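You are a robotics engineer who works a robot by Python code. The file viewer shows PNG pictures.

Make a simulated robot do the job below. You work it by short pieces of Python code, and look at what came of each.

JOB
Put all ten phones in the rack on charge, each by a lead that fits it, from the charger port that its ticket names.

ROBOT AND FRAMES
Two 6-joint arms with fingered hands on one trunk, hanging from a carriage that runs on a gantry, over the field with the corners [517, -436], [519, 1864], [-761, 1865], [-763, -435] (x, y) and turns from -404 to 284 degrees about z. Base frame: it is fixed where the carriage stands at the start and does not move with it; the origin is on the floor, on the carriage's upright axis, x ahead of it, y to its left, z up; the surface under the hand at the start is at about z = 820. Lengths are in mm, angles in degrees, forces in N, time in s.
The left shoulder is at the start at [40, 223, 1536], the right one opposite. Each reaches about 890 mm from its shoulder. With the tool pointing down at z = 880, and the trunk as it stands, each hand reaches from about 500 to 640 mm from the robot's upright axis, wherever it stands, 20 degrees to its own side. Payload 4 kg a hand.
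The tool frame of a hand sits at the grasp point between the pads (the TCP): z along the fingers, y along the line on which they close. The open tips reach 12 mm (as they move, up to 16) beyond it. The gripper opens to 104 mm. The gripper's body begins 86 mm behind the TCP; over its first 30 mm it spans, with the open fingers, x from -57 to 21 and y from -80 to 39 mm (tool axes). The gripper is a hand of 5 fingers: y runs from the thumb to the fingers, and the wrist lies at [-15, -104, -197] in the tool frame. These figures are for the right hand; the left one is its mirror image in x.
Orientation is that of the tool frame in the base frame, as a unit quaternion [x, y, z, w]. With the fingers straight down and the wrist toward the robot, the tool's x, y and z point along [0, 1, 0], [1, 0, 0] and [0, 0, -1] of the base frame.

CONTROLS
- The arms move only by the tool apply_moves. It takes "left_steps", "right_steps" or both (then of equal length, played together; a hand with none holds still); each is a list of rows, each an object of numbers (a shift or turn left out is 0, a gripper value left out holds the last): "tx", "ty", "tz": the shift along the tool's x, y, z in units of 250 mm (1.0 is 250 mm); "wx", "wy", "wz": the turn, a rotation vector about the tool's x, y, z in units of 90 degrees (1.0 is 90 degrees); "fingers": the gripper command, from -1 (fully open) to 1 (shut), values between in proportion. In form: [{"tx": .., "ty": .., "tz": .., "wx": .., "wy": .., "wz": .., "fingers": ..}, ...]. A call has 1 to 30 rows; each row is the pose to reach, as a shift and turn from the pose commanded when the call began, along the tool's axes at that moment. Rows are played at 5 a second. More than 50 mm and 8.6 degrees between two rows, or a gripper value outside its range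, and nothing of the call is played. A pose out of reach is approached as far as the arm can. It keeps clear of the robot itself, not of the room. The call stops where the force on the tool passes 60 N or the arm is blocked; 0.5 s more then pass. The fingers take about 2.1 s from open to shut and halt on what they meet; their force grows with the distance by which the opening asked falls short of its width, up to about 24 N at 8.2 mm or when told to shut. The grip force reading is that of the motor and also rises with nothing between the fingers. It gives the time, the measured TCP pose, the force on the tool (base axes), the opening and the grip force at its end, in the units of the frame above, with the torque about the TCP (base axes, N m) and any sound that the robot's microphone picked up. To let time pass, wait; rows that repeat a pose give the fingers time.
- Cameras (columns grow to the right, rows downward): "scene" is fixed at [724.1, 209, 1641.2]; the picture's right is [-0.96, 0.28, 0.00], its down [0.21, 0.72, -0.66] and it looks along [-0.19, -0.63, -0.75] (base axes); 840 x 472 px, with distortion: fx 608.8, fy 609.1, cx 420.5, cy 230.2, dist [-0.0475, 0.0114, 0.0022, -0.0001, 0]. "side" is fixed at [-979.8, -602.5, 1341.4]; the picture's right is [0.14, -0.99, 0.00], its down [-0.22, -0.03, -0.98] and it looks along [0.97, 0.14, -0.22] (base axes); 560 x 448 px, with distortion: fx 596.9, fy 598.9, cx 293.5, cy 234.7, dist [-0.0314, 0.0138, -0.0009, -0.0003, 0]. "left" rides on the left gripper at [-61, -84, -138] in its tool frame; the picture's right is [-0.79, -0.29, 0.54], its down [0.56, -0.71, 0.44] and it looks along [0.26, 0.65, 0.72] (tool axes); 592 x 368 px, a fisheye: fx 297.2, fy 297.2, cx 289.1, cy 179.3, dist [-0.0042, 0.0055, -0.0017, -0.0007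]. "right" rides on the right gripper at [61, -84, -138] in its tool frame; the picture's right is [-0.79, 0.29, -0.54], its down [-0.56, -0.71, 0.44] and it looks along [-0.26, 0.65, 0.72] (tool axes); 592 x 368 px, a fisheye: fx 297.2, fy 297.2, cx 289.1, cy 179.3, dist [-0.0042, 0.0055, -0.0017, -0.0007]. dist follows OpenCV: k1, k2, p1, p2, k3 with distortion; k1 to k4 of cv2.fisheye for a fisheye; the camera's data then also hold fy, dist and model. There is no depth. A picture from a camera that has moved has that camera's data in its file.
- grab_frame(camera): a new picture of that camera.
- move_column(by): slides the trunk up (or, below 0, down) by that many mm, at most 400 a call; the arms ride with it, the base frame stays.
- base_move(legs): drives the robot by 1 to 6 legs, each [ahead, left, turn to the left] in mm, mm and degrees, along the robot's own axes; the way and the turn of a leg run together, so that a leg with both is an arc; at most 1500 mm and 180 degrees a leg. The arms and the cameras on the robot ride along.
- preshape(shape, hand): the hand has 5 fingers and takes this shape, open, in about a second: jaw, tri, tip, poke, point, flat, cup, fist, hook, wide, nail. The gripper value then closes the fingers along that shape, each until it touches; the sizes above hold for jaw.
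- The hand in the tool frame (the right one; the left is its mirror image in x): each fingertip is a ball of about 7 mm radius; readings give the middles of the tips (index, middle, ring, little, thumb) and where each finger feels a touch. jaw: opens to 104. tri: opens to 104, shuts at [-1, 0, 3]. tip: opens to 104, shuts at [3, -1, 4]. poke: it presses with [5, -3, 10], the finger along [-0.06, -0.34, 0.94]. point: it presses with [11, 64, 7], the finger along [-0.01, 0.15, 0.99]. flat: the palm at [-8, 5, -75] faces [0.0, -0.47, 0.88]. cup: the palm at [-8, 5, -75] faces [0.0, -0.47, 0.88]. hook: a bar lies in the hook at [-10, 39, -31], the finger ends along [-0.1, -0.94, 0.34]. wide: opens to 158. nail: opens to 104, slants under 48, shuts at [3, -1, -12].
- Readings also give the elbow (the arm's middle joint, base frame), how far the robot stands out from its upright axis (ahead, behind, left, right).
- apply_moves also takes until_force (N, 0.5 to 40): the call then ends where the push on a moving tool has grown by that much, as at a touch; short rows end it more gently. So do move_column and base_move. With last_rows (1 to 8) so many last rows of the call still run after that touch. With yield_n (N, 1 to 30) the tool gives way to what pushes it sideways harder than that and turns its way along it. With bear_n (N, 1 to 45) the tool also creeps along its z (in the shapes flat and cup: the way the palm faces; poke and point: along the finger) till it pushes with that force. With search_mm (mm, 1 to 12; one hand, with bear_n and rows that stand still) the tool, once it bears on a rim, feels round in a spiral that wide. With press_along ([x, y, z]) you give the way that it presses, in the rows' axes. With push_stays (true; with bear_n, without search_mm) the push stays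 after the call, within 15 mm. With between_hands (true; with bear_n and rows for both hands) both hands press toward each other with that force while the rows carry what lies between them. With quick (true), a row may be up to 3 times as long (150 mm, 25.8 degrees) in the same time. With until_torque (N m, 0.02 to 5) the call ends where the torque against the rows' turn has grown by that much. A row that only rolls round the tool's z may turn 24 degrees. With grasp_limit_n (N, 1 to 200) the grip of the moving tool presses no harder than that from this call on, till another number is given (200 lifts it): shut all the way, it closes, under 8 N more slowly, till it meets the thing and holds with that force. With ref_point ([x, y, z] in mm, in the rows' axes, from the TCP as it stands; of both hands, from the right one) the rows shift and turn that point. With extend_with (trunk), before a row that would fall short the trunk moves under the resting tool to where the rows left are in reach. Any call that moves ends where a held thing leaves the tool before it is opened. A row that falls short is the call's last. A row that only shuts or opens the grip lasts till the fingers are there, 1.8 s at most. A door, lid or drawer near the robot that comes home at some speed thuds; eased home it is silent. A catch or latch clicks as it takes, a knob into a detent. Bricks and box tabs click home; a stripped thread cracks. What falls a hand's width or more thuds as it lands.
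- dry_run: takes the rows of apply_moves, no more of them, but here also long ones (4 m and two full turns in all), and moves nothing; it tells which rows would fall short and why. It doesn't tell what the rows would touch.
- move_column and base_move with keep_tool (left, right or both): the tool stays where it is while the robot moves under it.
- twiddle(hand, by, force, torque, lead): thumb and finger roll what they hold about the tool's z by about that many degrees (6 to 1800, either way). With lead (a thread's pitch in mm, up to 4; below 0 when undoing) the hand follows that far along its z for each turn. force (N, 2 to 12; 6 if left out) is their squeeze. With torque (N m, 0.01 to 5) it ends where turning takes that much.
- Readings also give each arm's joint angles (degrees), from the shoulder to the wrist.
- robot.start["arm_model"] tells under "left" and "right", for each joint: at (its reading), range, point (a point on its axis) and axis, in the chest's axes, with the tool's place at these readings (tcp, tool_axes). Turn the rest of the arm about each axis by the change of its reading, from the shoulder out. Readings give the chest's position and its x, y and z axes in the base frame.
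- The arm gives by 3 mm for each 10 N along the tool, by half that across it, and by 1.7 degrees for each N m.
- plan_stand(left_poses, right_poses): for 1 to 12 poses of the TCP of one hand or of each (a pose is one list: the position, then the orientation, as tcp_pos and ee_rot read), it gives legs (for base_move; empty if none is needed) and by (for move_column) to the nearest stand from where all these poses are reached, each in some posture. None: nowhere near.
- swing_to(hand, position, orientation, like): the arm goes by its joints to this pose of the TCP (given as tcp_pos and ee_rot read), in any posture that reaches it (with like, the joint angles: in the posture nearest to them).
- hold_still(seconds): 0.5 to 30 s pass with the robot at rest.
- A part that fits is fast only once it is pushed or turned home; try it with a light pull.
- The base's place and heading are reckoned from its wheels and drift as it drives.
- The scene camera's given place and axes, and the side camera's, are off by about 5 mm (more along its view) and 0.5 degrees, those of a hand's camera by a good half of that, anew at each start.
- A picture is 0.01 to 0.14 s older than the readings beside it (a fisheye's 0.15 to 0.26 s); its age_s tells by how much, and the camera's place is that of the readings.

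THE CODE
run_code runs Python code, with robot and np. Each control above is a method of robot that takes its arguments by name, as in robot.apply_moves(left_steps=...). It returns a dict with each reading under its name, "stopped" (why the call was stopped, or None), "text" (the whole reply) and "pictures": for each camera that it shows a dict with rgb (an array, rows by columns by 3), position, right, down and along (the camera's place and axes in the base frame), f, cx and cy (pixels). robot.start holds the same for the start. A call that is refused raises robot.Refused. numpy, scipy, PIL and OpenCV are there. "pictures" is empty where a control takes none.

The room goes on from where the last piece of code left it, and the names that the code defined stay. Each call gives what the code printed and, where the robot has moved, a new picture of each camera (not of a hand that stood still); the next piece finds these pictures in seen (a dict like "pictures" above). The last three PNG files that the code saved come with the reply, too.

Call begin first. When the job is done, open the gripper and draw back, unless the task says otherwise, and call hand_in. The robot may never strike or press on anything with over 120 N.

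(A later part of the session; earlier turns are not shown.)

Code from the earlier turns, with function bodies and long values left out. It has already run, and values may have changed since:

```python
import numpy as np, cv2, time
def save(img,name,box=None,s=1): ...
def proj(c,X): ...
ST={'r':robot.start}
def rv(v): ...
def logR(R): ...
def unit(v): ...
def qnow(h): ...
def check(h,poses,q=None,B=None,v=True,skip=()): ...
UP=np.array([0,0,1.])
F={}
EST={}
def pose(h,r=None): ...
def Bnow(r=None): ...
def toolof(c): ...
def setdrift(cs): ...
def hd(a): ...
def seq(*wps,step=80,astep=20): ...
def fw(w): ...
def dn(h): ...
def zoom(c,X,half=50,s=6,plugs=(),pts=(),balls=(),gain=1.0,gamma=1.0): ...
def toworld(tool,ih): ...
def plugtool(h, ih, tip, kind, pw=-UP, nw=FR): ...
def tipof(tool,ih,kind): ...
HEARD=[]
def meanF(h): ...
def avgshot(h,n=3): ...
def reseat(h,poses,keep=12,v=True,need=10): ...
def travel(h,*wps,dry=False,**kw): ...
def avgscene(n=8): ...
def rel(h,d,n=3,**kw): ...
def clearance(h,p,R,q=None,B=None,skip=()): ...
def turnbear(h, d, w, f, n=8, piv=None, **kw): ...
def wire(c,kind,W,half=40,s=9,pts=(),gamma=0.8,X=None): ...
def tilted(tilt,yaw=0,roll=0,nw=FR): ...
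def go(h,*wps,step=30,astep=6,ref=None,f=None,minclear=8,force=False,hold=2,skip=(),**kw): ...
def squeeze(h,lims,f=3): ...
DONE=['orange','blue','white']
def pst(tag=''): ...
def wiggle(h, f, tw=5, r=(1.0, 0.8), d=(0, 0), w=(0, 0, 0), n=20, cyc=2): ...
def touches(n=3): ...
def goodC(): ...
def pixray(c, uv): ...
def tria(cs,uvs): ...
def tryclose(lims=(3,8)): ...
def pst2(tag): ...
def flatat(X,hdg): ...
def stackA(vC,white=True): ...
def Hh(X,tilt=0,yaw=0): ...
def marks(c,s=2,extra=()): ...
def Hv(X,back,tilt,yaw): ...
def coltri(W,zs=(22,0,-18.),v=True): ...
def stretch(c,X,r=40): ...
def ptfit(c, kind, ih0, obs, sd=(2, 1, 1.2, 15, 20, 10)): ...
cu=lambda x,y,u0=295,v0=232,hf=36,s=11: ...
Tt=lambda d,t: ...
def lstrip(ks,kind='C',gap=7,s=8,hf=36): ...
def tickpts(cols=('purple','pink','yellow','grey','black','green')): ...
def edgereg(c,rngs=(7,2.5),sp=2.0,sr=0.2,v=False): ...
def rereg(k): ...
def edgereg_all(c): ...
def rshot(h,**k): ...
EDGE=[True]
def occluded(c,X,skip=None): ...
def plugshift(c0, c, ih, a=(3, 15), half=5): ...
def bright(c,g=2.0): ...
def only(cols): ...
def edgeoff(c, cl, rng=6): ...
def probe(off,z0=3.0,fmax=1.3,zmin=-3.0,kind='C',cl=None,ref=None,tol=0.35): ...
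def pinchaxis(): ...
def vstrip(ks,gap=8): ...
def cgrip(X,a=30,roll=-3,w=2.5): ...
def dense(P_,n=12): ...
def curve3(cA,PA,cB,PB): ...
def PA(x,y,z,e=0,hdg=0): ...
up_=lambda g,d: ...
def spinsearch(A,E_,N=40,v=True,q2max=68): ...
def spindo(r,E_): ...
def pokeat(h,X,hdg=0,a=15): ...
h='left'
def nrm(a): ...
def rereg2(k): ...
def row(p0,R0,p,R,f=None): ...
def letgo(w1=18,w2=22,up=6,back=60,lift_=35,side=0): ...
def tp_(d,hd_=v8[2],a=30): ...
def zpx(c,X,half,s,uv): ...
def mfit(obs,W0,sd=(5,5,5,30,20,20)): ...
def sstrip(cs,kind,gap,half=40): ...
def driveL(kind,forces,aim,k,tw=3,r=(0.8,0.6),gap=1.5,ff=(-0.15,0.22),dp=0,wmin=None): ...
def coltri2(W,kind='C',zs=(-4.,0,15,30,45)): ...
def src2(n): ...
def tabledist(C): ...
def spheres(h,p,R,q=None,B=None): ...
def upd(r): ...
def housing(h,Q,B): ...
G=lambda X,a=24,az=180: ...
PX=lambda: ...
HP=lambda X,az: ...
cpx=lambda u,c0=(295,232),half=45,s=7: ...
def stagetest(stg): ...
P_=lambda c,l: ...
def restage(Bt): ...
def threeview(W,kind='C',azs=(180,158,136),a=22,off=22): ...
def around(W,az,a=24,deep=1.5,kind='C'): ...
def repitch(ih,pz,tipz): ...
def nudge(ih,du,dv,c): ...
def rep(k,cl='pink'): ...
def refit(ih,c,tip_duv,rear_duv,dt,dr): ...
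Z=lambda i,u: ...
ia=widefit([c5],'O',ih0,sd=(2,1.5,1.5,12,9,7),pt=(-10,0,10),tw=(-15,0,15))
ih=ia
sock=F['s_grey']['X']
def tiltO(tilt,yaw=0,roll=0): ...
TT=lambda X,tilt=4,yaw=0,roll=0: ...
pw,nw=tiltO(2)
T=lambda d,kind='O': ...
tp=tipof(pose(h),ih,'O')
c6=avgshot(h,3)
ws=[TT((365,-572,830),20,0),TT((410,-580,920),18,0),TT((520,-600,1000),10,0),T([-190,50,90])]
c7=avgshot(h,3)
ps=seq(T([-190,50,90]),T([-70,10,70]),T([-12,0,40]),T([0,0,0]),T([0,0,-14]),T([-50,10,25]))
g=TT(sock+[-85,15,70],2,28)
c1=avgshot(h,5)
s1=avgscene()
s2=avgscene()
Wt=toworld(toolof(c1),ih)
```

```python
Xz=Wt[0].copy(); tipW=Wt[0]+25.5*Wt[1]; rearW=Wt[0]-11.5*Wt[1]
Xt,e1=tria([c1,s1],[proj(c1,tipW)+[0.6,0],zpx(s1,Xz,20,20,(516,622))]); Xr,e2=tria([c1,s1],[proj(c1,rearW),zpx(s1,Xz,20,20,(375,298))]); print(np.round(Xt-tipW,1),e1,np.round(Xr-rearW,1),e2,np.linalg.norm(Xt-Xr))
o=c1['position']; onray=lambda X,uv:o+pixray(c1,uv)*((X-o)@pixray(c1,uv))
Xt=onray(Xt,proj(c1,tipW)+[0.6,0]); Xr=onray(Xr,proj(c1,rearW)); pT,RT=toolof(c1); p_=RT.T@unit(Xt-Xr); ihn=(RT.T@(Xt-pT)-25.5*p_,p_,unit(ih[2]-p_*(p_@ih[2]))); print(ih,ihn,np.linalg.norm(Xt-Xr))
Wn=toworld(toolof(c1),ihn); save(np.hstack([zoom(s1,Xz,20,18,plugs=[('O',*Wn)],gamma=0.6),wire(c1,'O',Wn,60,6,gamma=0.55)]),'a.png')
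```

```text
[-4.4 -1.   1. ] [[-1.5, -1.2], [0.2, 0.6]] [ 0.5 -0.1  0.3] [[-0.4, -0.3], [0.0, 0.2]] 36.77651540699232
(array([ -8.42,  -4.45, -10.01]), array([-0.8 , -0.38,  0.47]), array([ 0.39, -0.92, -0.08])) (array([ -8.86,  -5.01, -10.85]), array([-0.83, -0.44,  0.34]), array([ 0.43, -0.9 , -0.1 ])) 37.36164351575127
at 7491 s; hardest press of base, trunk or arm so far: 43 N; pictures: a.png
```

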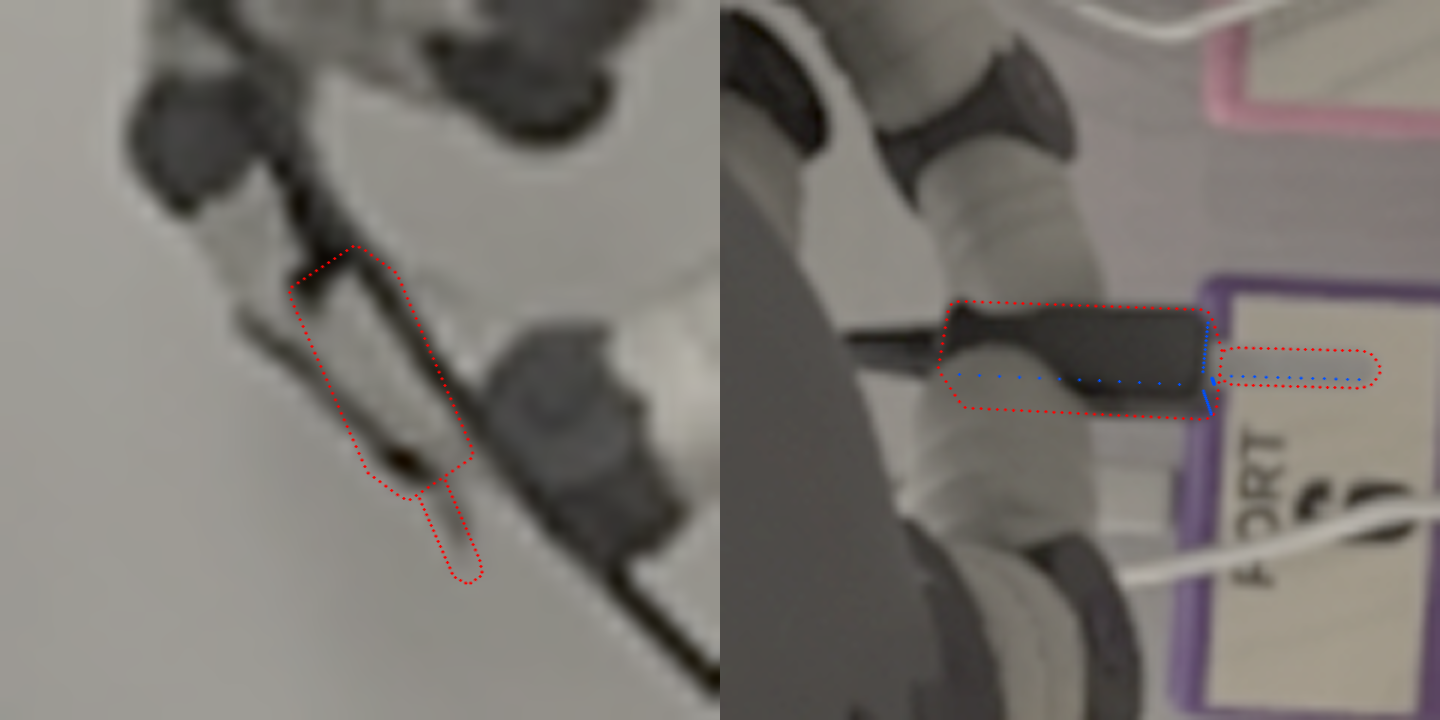

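```python
ih=ihn
for yw in (0,10,20,28):
    print(yw,[clearance(h,*TT(sock+[0,0,z],0,yw))[:3] for z in (10,0,-14)],check(h,seq(pose(h),TT(sock+[0,0,-14],0,yw)),v=False)['q'])
pw,nw=tiltO(1,18); TP=only(['pink','purple','grey','yellow'])
r=go(h,T([-40,0,55]),T([-8,0,38]),T([0,0,14]),step=8,astep=4,minclear=0,until_force=4); c1=avgshot(h,6); s1=avgscene(); print(r['stopped'],c1['n'],c1.get('ne'),meanF(h),*touches(2),edgeoff(c1,'grey')); Wt=toworld(toolof(c1),ih); print(tipof(toolof(c1),ih,'O')-sock)
save(np.hstack([wire(c1,'O',Wt,75,6,[sock],gamma=0.55,X=sock+[0,0,22]),zoom(s1,sock+[0,0,16],30,15,plugs=[('O',*Wt)],pts=[sock],gamma=0.6)]),'a.png')
```

```text
0 [(14.1, 'yellow', 9), (14.1, 'yellow', 9), (4.2, 'grey', 10)] [ 14.  45.   0.  31. -79. -38.  81.]
10 [(22.9, 'yellow', 9), (17.4, 'grey', 10), (5.0, 'grey', 10)] [ 25.  41.   0.  20. -80. -45.  78.]
20 [(27.8, 'grey', 10), (18.5, 'grey', 10), (7.0, 'grey', 10)] [ 47.  40.   0.   2. -97. -51.  89.]
28 [(28.9, 'grey', 10), (19.9, 'grey', 10), (9.3, 'grey', 10)] [ 57.  39.   0.   2. -98. -54.  92.]
None 6 123 [-0.04 -0.09  0.26] [ -4.6   0.5 -11.7] [ -1.6  -7.  -14.2] 0.2 [[-5.6, 3.3, -12.3], [-0.1, -9.2, -14.4]] [-0.03, 0.11, -0.08]
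[-2.11  0.69 12.19]
at 7498 s; hardest press of base, trunk or arm so far: 43 N; pictures: scene, left, side, a.png
```

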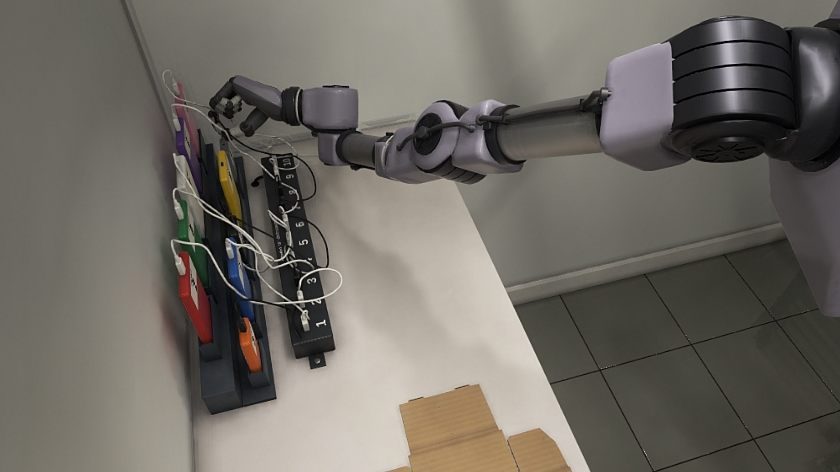

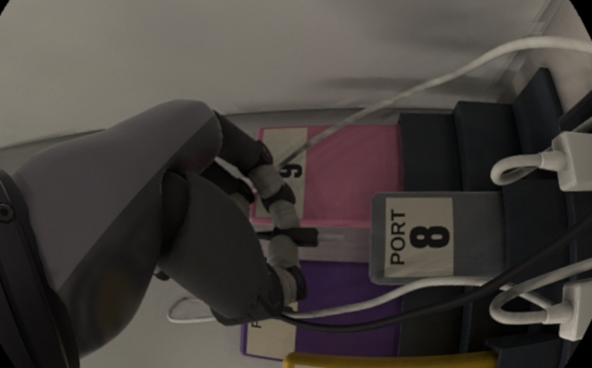

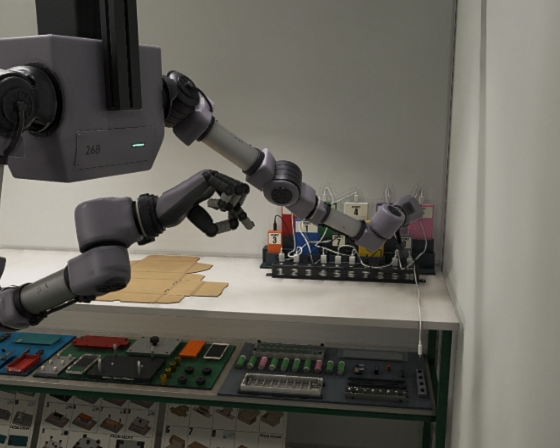

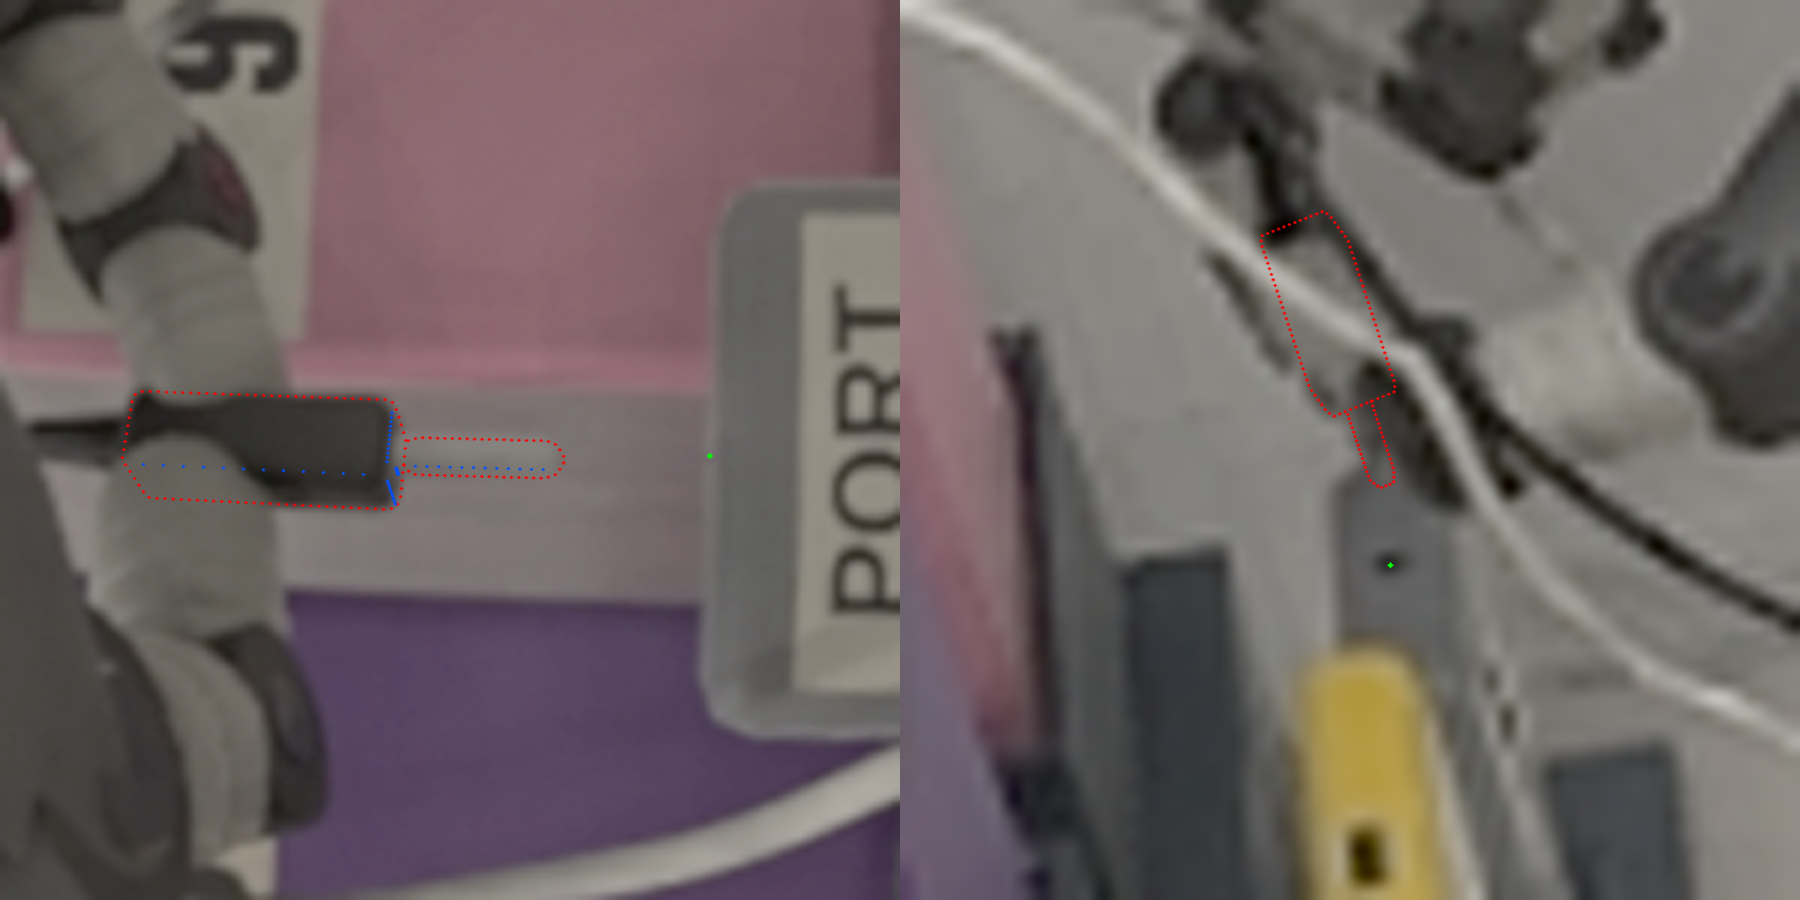

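```python
print(np.round(qnow(h)),Bnow()); ps=seq(T([0,0,14]),T([0,0,0]),T([0,0,-15]),T([-40,0,25])); reseat(h,ps,keep=28,need=20); EST[h]=None; c=rshot(h,wide=True); print(c['n'],c.get('ne'),np.round(qnow(h)),Bnow(),np.round(tipof(toolof(c),ih,'O')-sock,1))
go(h,T([0,0,7]),step=3,astep=2,minclear=-5); n0=len(HEARD)
c,d,tot=probe(np.array([0.,0,0]),z0=2.2,kind='O',cl='grey',tol=0.35,zmin=-3.5,fmax=1.3); s1=avgscene(); Wt=toworld(toolof(c),ih)
save(np.hstack([wire(c,'O',Wt,60,7,[sock],gamma=0.55,X=sock+[0,0,15]),zoom(s1,sock+[0,0,10],21,20,pts=[sock],gamma=0.6)]),'a.png')
```

```text
[ 31.  40.   0.  18. -74. -51.  69.] [ 154.54  -21.65 1340.7  -109.77]
reseat 33 [ 150.  -70. 1340. -110.] way 19 [ 10  44  45 -54 -59  59] [  8  43  54 -52 -66  54]
8 128 [ 12.  44.   0.  43. -55. -59.  60.] [ 151.59  -71.74 1339.4  -109.77] [-1.8 -0.8 12.7]
probe [0. 0.] at [-0.1 -0.1 -3.3] [(2.2, -0.4), (1.1, 0.2), (0.1, 0.1), (-0.7, -0.2), (-0.7, -0.1), (-1.8, -0.2), (-2.6, 0.0), (-3.3, 1.0), (-3.3, 1.3)] d -2.41 F [-0.  -0.2] plug None phone [-0.01, 0.06, -0.1]
at 7523 s; hardest press of base, trunk or arm so far: 43 N; pictures: scene, right, left, side, a.png
```

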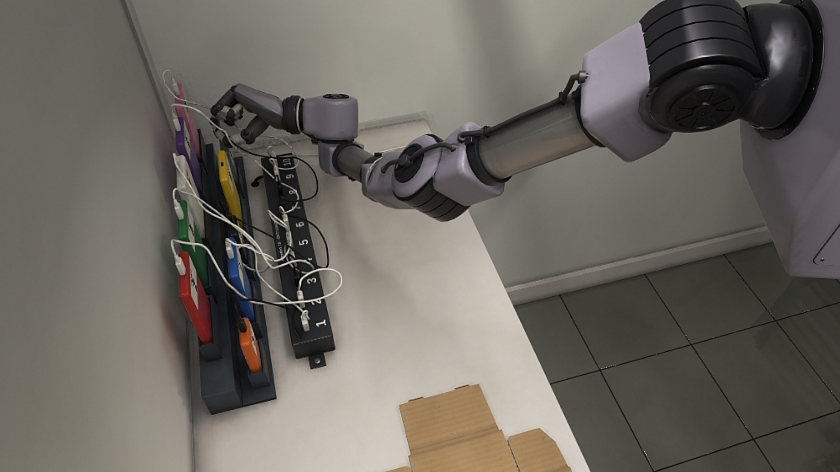

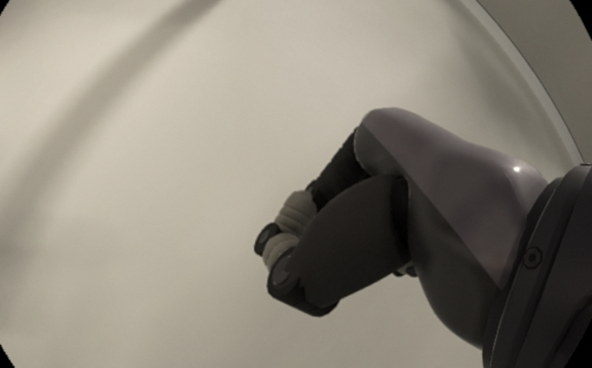

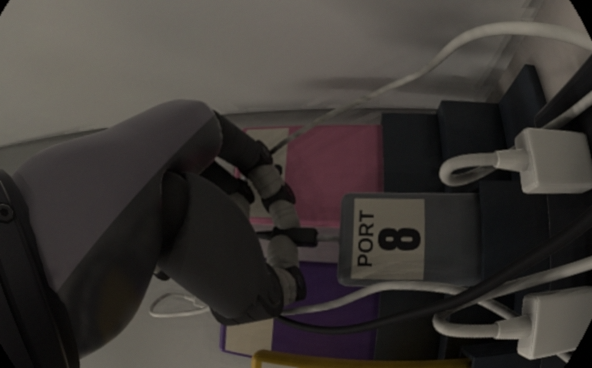

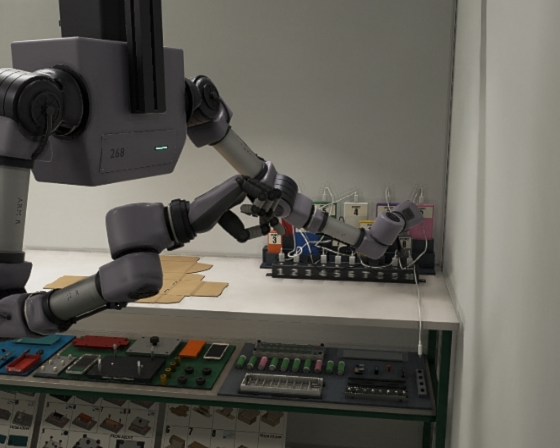

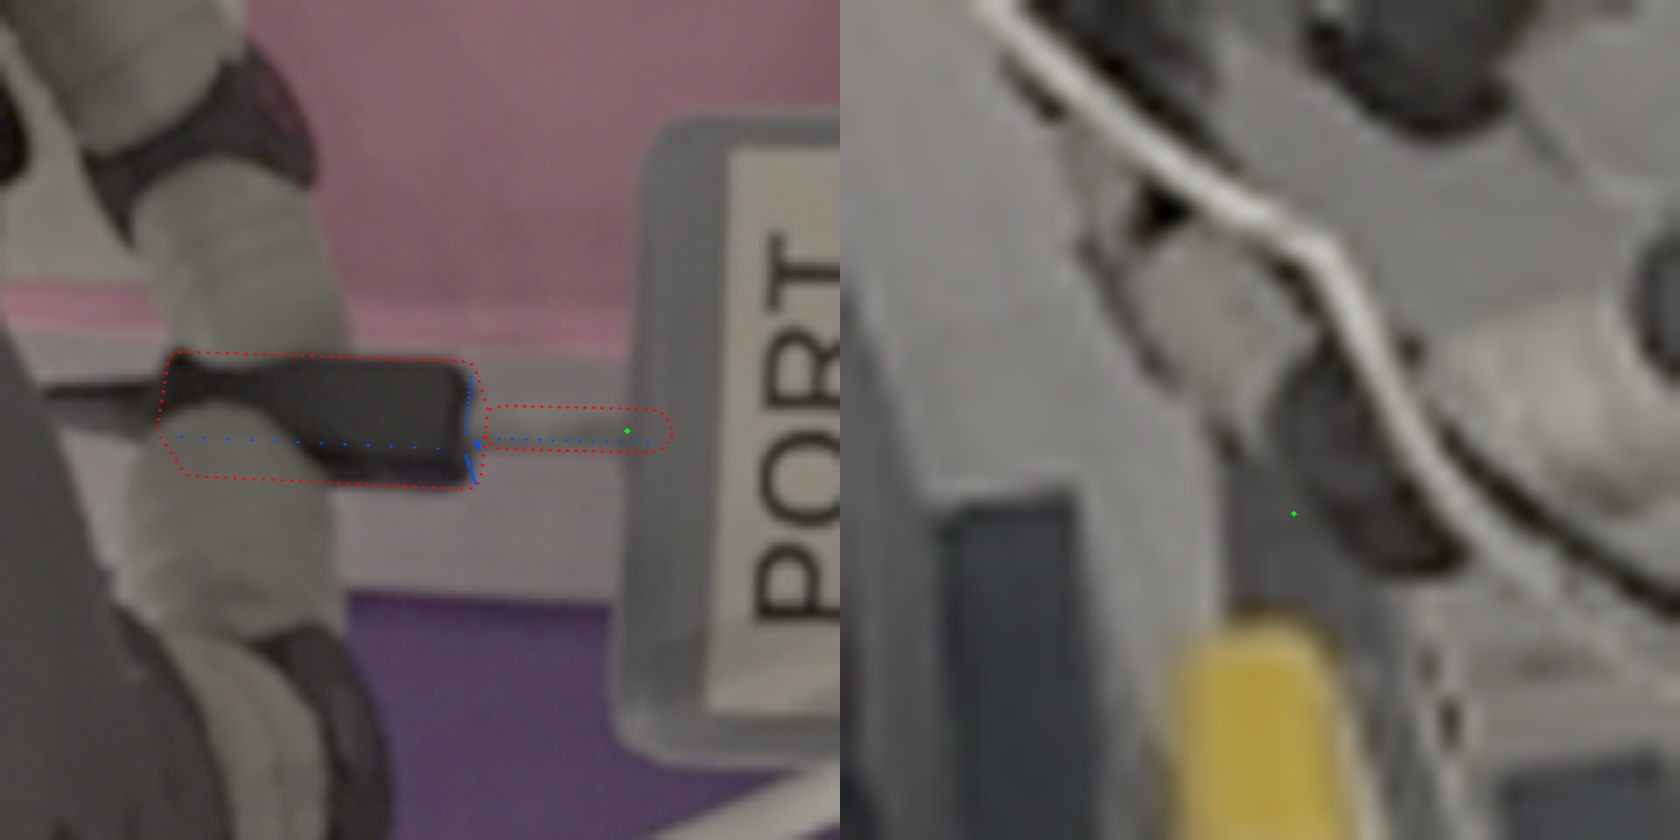

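```python
ks=[]
def repO(k): print('   ',ST['r'].get(h+'_touch')[::4] if ST['r'].get(h+'_touch') else None,edgeoff(k,'grey'),np.round(tipof(toolof(k),ih,'O')-sock,1)); ks.append(k)
def ostrip(ks,gap): save(np.hstack([wire(k,'O',(sock+[0,0,11.5+gap],-UP,tiltO(0,18)[1]),50,6,[sock],gamma=0.55,X=sock+[0,0,16]) for k in ks[-3:]]),'a.png')
k=pst('start'); repO(k); m0=k['m'][:2].copy()
for f_ in (3.5,6):
    d=np.clip((m0-k['m'][:2])*0.8,-1.5,1.5)+np.array([-0.15,0.12])*(f_-k['Fm'][2])
    wiggle(h,f_,tw=3,r=(0.7,0.6),d=d,w=(0,0,0),n=14); k=pst(str(f_)); repO(k)
    if len(HEARD)>n0: break
ostrip(ks,7)
```

```text
start pinch [-0.1  1.2 28.9] F [0.1 0.  1.2] yaw -21.5 roll -0.9 pitch 21 w 0.2 n 6
    [[-5.2, 1.3, -12.5], [-1.8, -6.9, -14.0]] [-0.04, 0.09, -0.06] [-0.2 -0.1 -3.3]
3.5 pinch [ 0.1  1.3 26.8] F [0.2 0.1 3.1] yaw -17.2 roll 3.7 pitch 21 w 0.2 n 6
    [[-5.0, 0.7, -13.5], [-1.0, -6.9, -13.9]] [-0.11, 0.14, -0.12] [-0.4 -0.3 -5.9]
6 pinch [-0.6  0.9 22.5] F [-0.2  0.   5.2] yaw -17.2 roll 3.5 pitch 21 w 0.2 n 7
    [[-4.9, 0.3, -12.8], [0.0, -5.7, -13.9]] [-0.04, 0.12, -0.08] [ -1.1  -0.7 -10.3]
at 7533 s; hardest press of base, trunk or arm so far: 43 N; pictures: scene, left, side, a.png
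```

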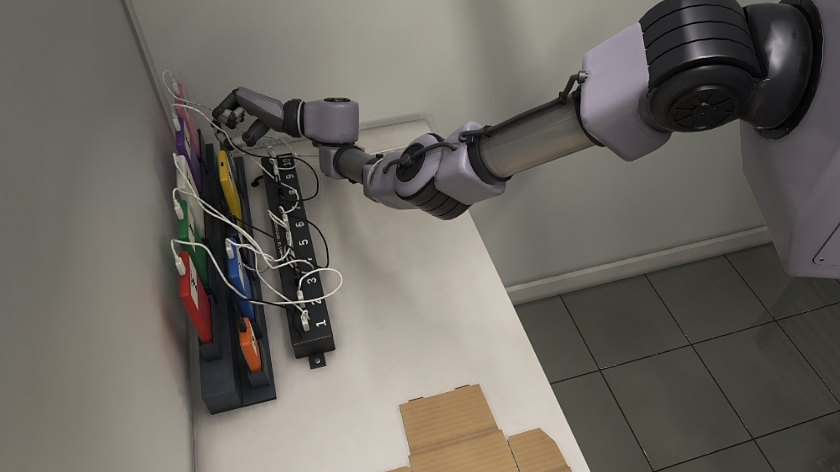

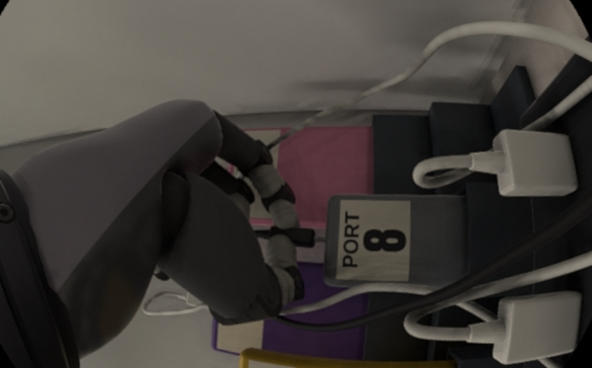

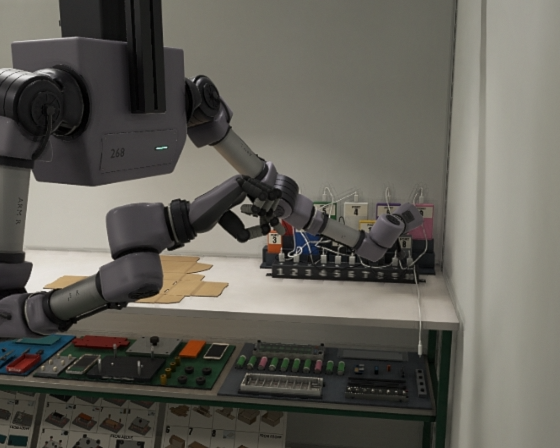

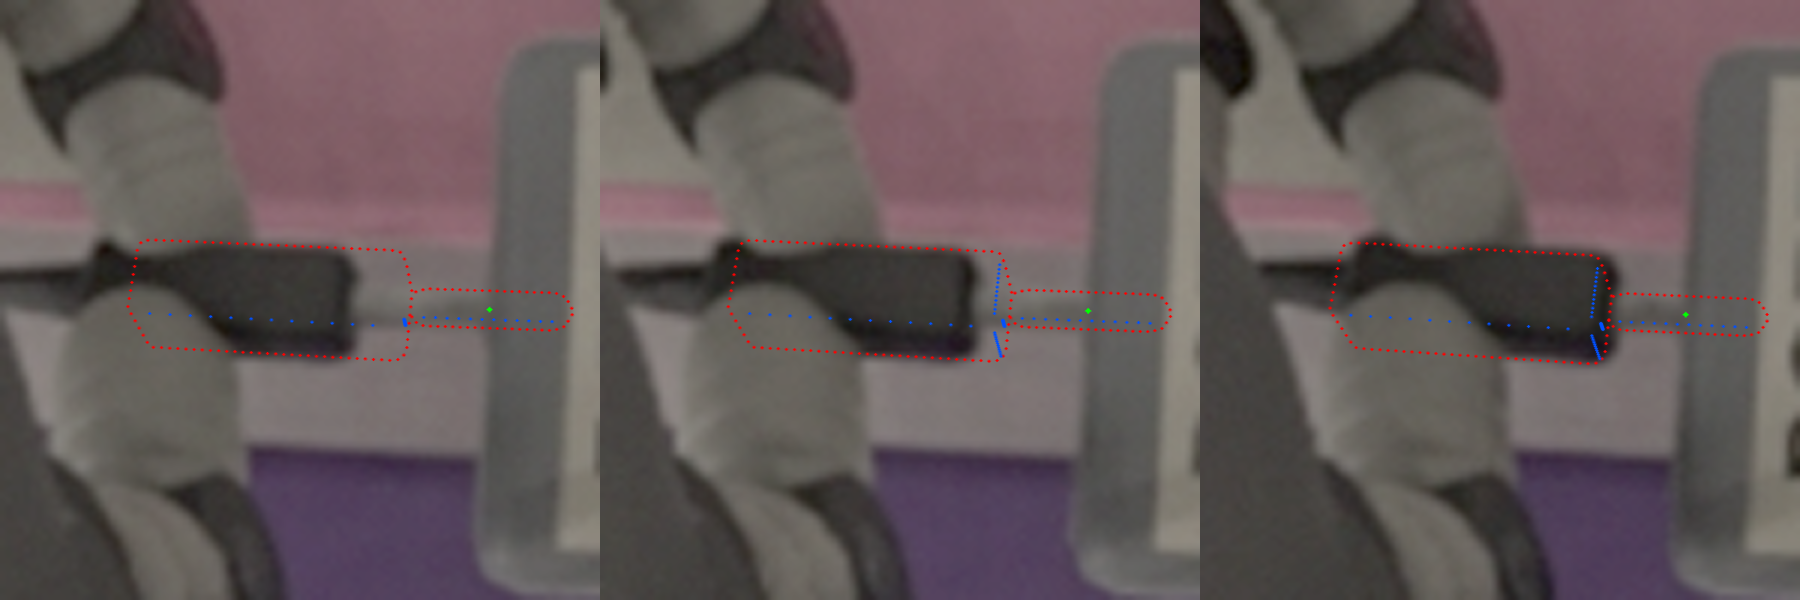

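```python
ks=[]; print(np.round(k['position']),clearance(h,*pose(h),qnow(h),Bnow())); squeeze(h,(13,),5)
for f_ in (8,10.5):
    d=np.clip((m0-k['m'][:2])*0.8,-1.5,1.5)+np.array([-0.12,0.12])*(f_-k['Fm'][2])
    wiggle(h,f_,tw=3,r=(0.7,0.6),d=d,w=(np.clip(1.0*k['Fm'][1],-1.5,1.5)-0.6,2,0),n=14); k=pst(str(f_)); repO(k)
    if len(HEARD)>n0 or k['Fm'][2]<f_-4: break
print(HEARD[n0:]); ostrip(ks,1)
```

```text
[ 670. -675.  923.] (9.6, 'grey', 10)
8 pinch [-0.8  0.6 21.4] F [ 0.1 -0.6  7.2] yaw -21.2 roll 13.4 pitch 24 w 0.2 n 8
    [[-5.8, 1.3, -11.9], [1.5, -5.3, -13.9]] [-0.08, 0.18, -0.05] [ -2.3  -1.1 -12.5]
10.5 pinch [ 0.6  0.6 19.1] F [-0.4  0.  10.6] yaw -16.3 roll 17.0 pitch 26 w 0.2 n 6
    [[-5.2, 1.4, -12.3], [2.5, -5.6, -15.9]] [-0.06, 0.17, -0.0] [ -2.7  -1.5 -15. ]
[]
at 7543 s; hardest press of base, trunk or arm so far: 43 N; pictures: scene, left, side, a.png
```

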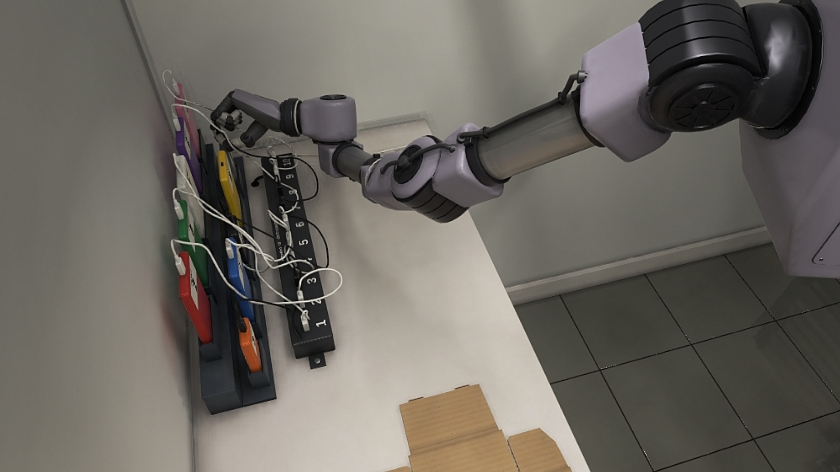

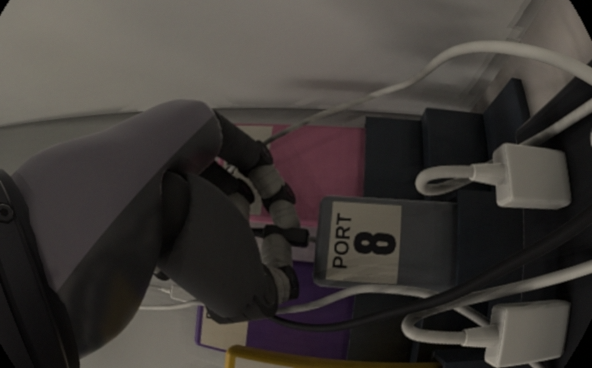

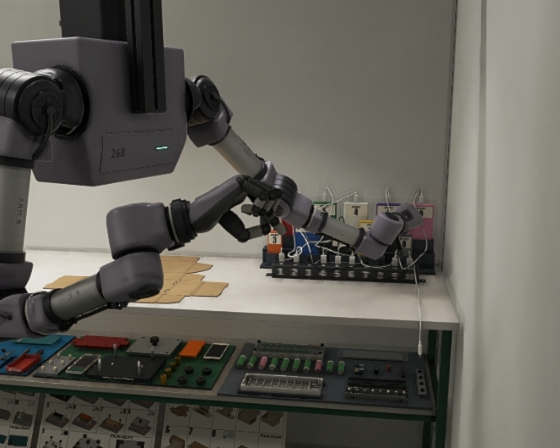

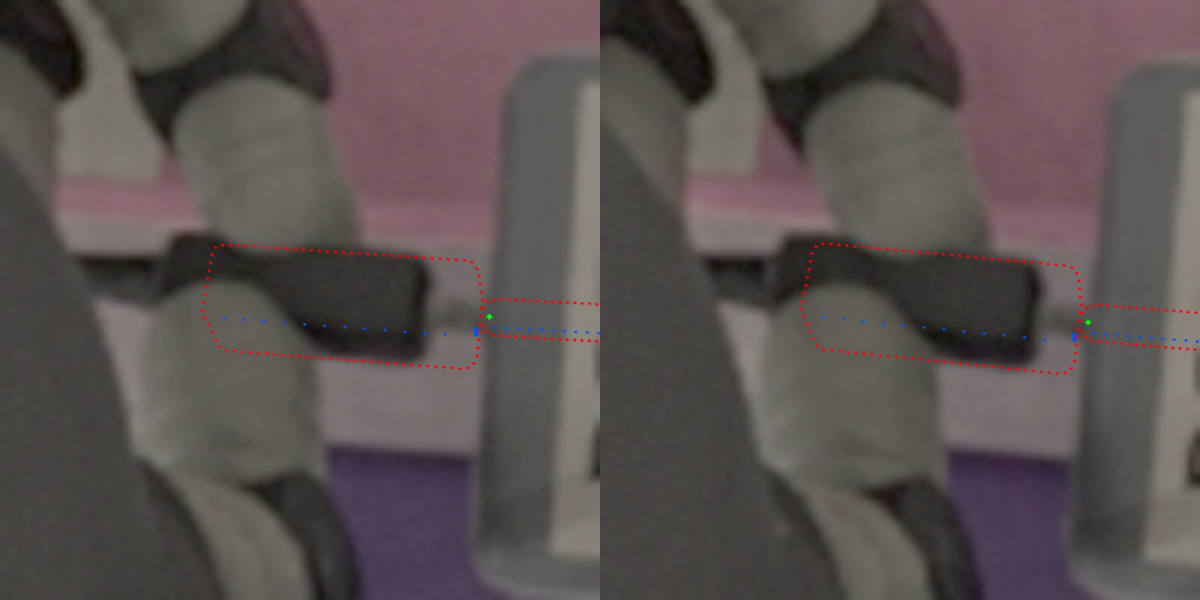

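```python
ks=[]; upd(robot.apply_moves(**{h+'_steps':[{'fingers':1.0}]*4},grasp_limit_n=8,bear_n=3.0,press_along=dn(h))); EST[h]=None
turnbear(h,(0,-0.5),(0,0,0),1.0,n=8); upd(robot.apply_moves(**{h+'_steps':[{'fingers':fw(w_)} for w_ in (6,10,14,14,14)]})); EST[h]=None; k=pst('open'); repO(k)
X=sock+[-0.3,0.8,22.0]; g=cgrip(X,30,-5); Q=rv([0,0,17]); g=(X+Q@(g[0]-X),Q@g[1]); print(clearance(h,*g),np.round(logR(g[1]@pose(h)[1].T),1))
go(h,(g[0]+[0,0,0.5],g[1]),step=3,astep=3,minclear=-14,force=True)
for i in range(4):
    c=rshot(h); e=np.mean(c['tips'],0)-(X+[-0.3,0,0]); print(np.round(e,1))
    if np.abs(e).max()<0.7: break
    rel(h,-e*0.8,n=1)
k=pst('open'); repO(k)
for l_ in (5,10): upd(robot.apply_moves(**{h+'_steps':[{'fingers':1.0}]*5},grasp_limit_n=l_)); EST[h]=None
k=pst('shut'); repO(k); ostrip(ks,4)
```

```text
open pinch [ 0.1  0.6 19.6] F [-0.  -0.1  0.2] yaw -19.9 roll -13.6 pitch 26 w 13.5 n 8
    None [0.05, 0.1, 0.08] [ -3.3  -0.4 -12.7]
(13.5, 'grey', 10) [1.4 4.7 1.3]
[0.2 0.7 0.4]
[0.2 0.7 0.4]
[ 0.  -0.2  0.4]
open pinch [-0.6  0.6 22.4] F [ 0.  -0.2  0.2] yaw -21.7 roll -10.8 pitch 30 w 13.5 n 7
    None [0.03, 0.19, 0.12] [-6.6  0.2 -9.5]
shut pinch [-0.7  1.6 20.7] F [-0.2 -0.4 -0.2] yaw -18.9 roll -5.2 pitch 30 w 4.4 n 5
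    [[-5.7, 3.0, -11.8], [-3.3, -5.9, -12.6]] [-0.06, 0.07, 0.13] [ -6.4   0.7 -10.2]
at 7557 s; hardest press of base, trunk or arm so far: 43 N; pictures: scene, left, side, a.png
```

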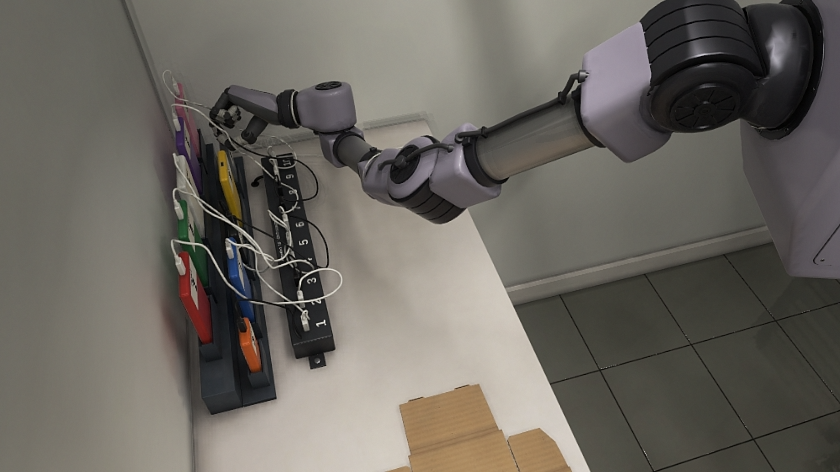

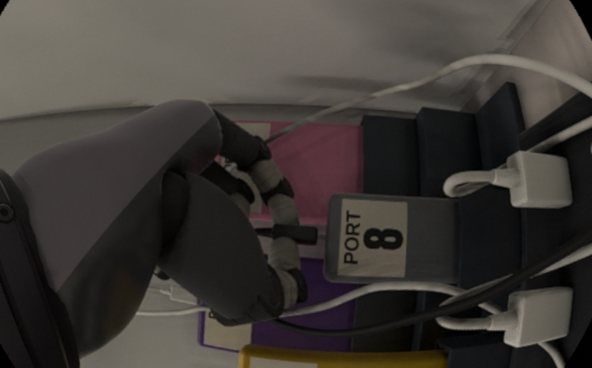

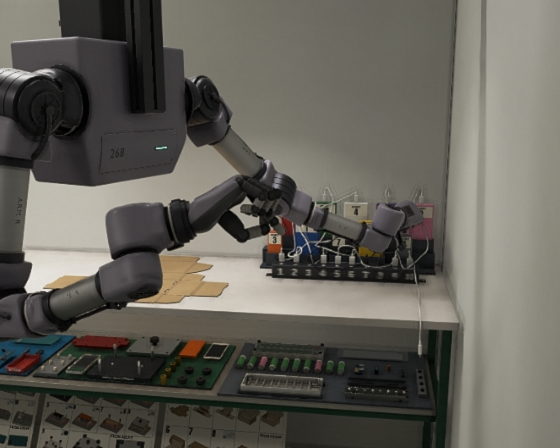

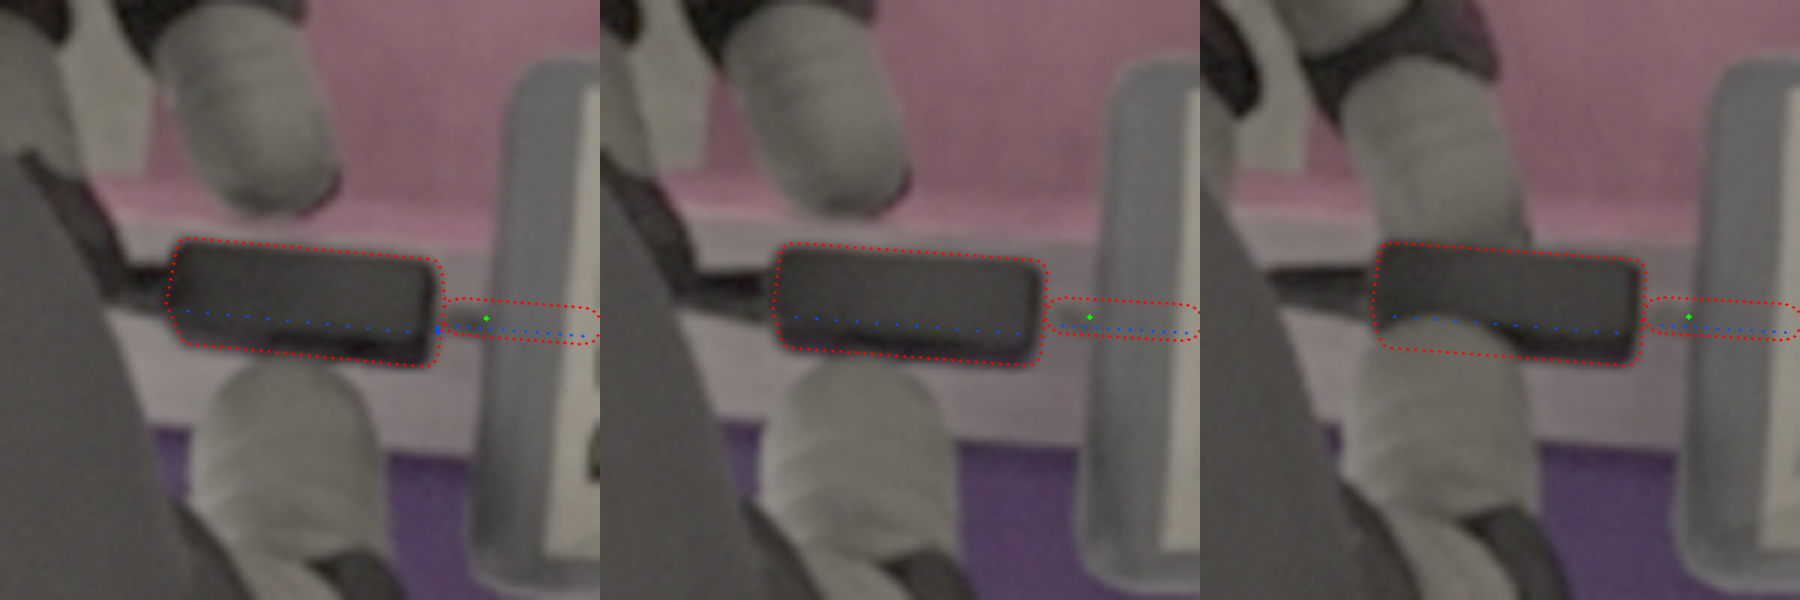

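```python
ks=[]; squeeze(h,(14,),3); k=pst('sq'); repO(k); m0=np.array([-1.0,1.2])
for f_ in (7,9.5,12):
    d=np.clip((m0-k['m'][:2])*0.7,-1.5,1.5)+np.array([-0.18,0.08])*(f_-k['Fm'][2])
    wiggle(h,f_,tw=3,r=(0.8,0.6),d=d,w=(np.clip(1.0*(k['Fm'][1]+0.3),-1.5,1.5),0,0),n=14); k=pst(str(f_)); repO(k)
    if len(HEARD)>n0 or k['Fm'][2]<f_-4 or k['rl']>14: break
print(HEARD[n0:]); ostrip(ks,1)
```

```text
sq pinch [ 0.5  0.4 20.5] F [-0.4  0.7  3.7] yaw -14.4 roll 1.3 pitch 30 w 3.3 n 8
    [[-4.9, 2.9, -13.1], [-0.3, -5.4, -13.3]] [-0.01, 0.2, 0.23] [ -6.1   0.  -11.5]
7 pinch [-0.7  0.6 20.1] F [0.  0.  7.2] yaw -17.0 roll 7.8 pitch 29 w 3.4 n 8
    [[-5.1, 3.9, -11.3], [-0.7, -4.0, -13.3]] [-0.08, 0.19, 0.09] [ -6.8   0.6 -12.8]
>> heard: snap t 7568.4
9.5 pinch [-0.9  0.8 16.6] F [-0.4  0.3  8.5] yaw -16.8 roll 8.1 pitch 29 w 3.4 n 6
    [[-4.6, 3.2, -12.3], [-0.4, -4.7, -14.1]] [0.08, 0.14, 0.05] [ -7.    0.9 -16.3]
[(7568.4, 'heard: snap')]
at 7568 s; hardest press of base, trunk or arm so far: 43 N; pictures: scene, left, side, a.png
```

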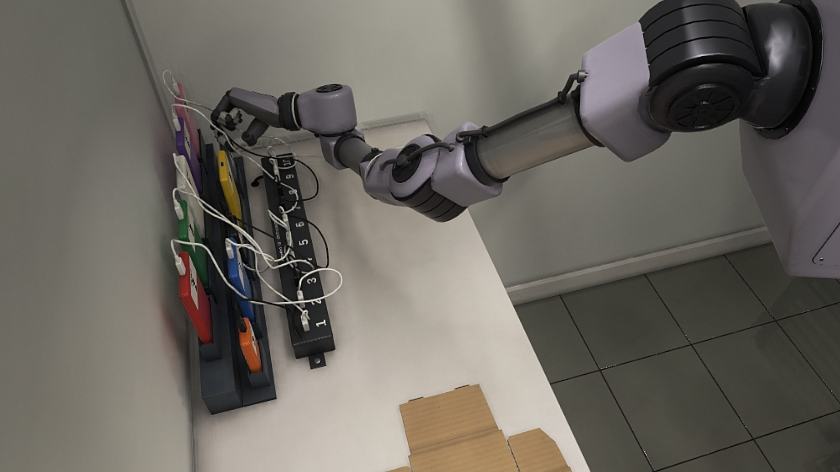

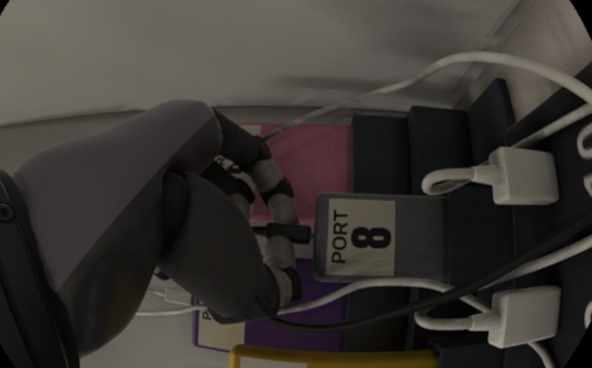

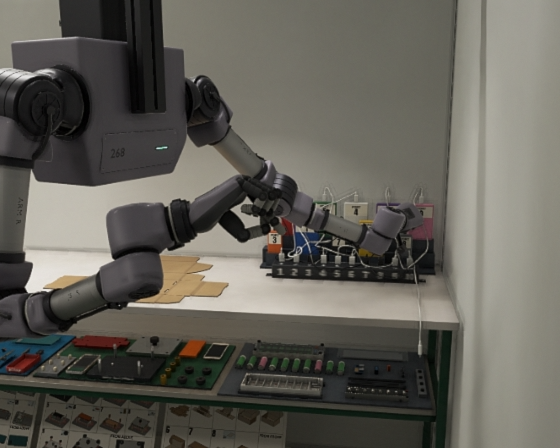

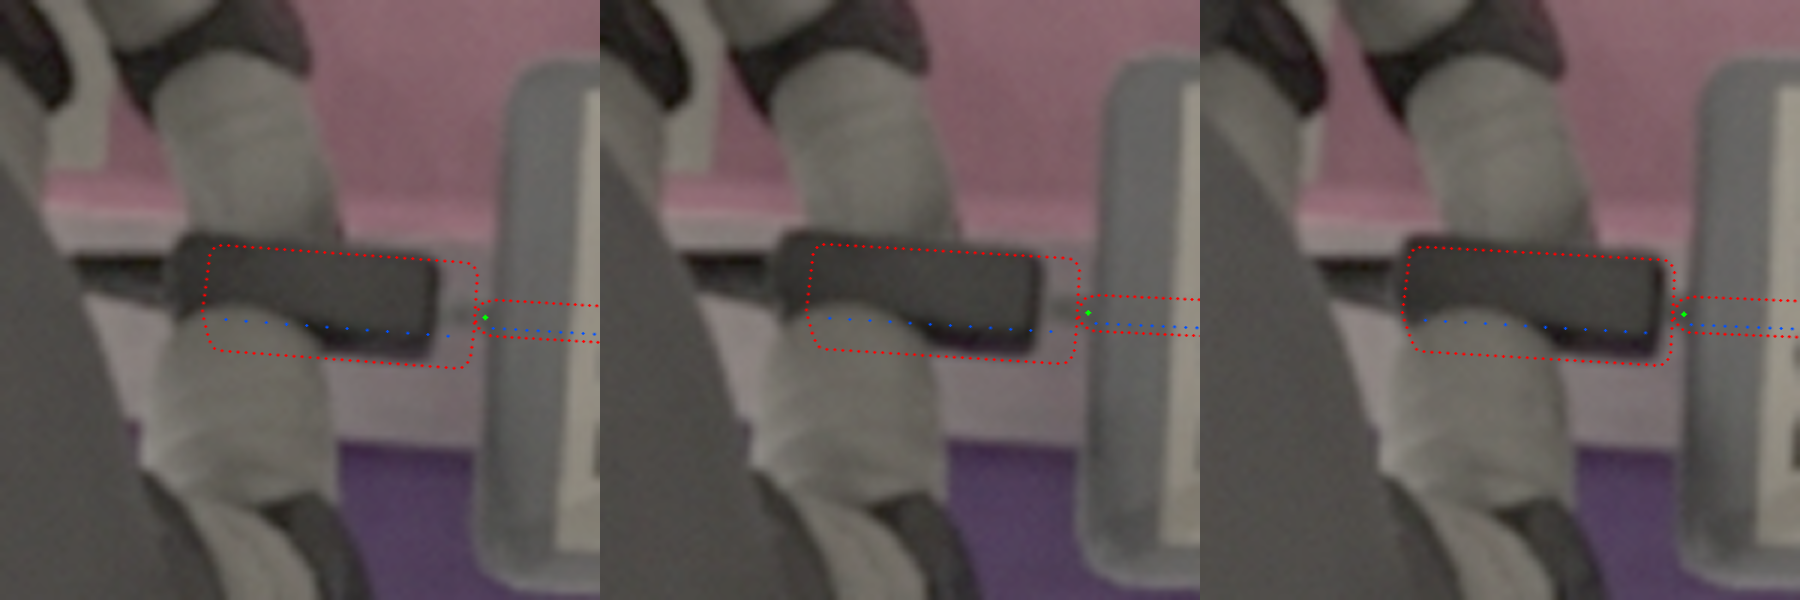

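```python
ks=[]; wiggle(h,10.5,tw=2,r=(0.6,0.5),d=(0,0.3),w=(0,0,0),n=10); k=pst('10.5'); repO(k)
upd(robot.apply_moves(**{h+'_steps':[{'fingers':1.0}]*4},grasp_limit_n=8,bear_n=3.0,press_along=dn(h))); EST[h]=None
turnbear(h,(0.3,-0.3),(0,0,0),1.0,n=8); upd(robot.apply_moves(**{h+'_steps':[{'fingers':fw(w_)} for w_ in (8,12,16,16,16)]})); EST[h]=None; k=pst('open'); repO(k)
p_,R_=pose(h); bk=hd(197); r=go(h,(p_+[0,0,3]+4*bk,R_),(p_+[0,0,8]+28*bk,R_),step=3,minclear=-14,until_force=3); print(r['stopped']); ks.append(avgshot(h,3))
if not r['stopped']: r=go(h,(p_+[0,0,35]+65*bk,R_),step=5,minclear=-5,until_force=3); print(r['stopped'],meanF(h)); DONE.append('grey')
ostrip(ks,1); s1=avgscene(); save(s1['rgb'],'b.png',(140,60,400,240),4); print(HEARD[n0:])
```

```text
10.5 pinch [-0.2  0.5 14.3] F [-0.5  0.2 11.3] yaw -13.4 roll 10.1 pitch 29 w 3.3 n 5
    [[-5.1, 3.2, -12.1], [-0.5, -3.3, -14.4]] [0.08, 0.11, 0.23] [ -7.    1.  -18.8]
open pinch [-2.6  1.9 15.6] F [-0.  0.  0.] yaw -22.8 roll -10.7 pitch 29 w 14.8 n 7
    None [0.19, 0.19, 0.26] [ -8.1   2.7 -16.3]
None
None [-0.12 -0.17  0.2 ]
[(7568.4, 'heard: snap')]
at 7584 s; hardest press of base, trunk or arm so far: 43 N; pictures: scene, left, side, a.png, b.png
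```

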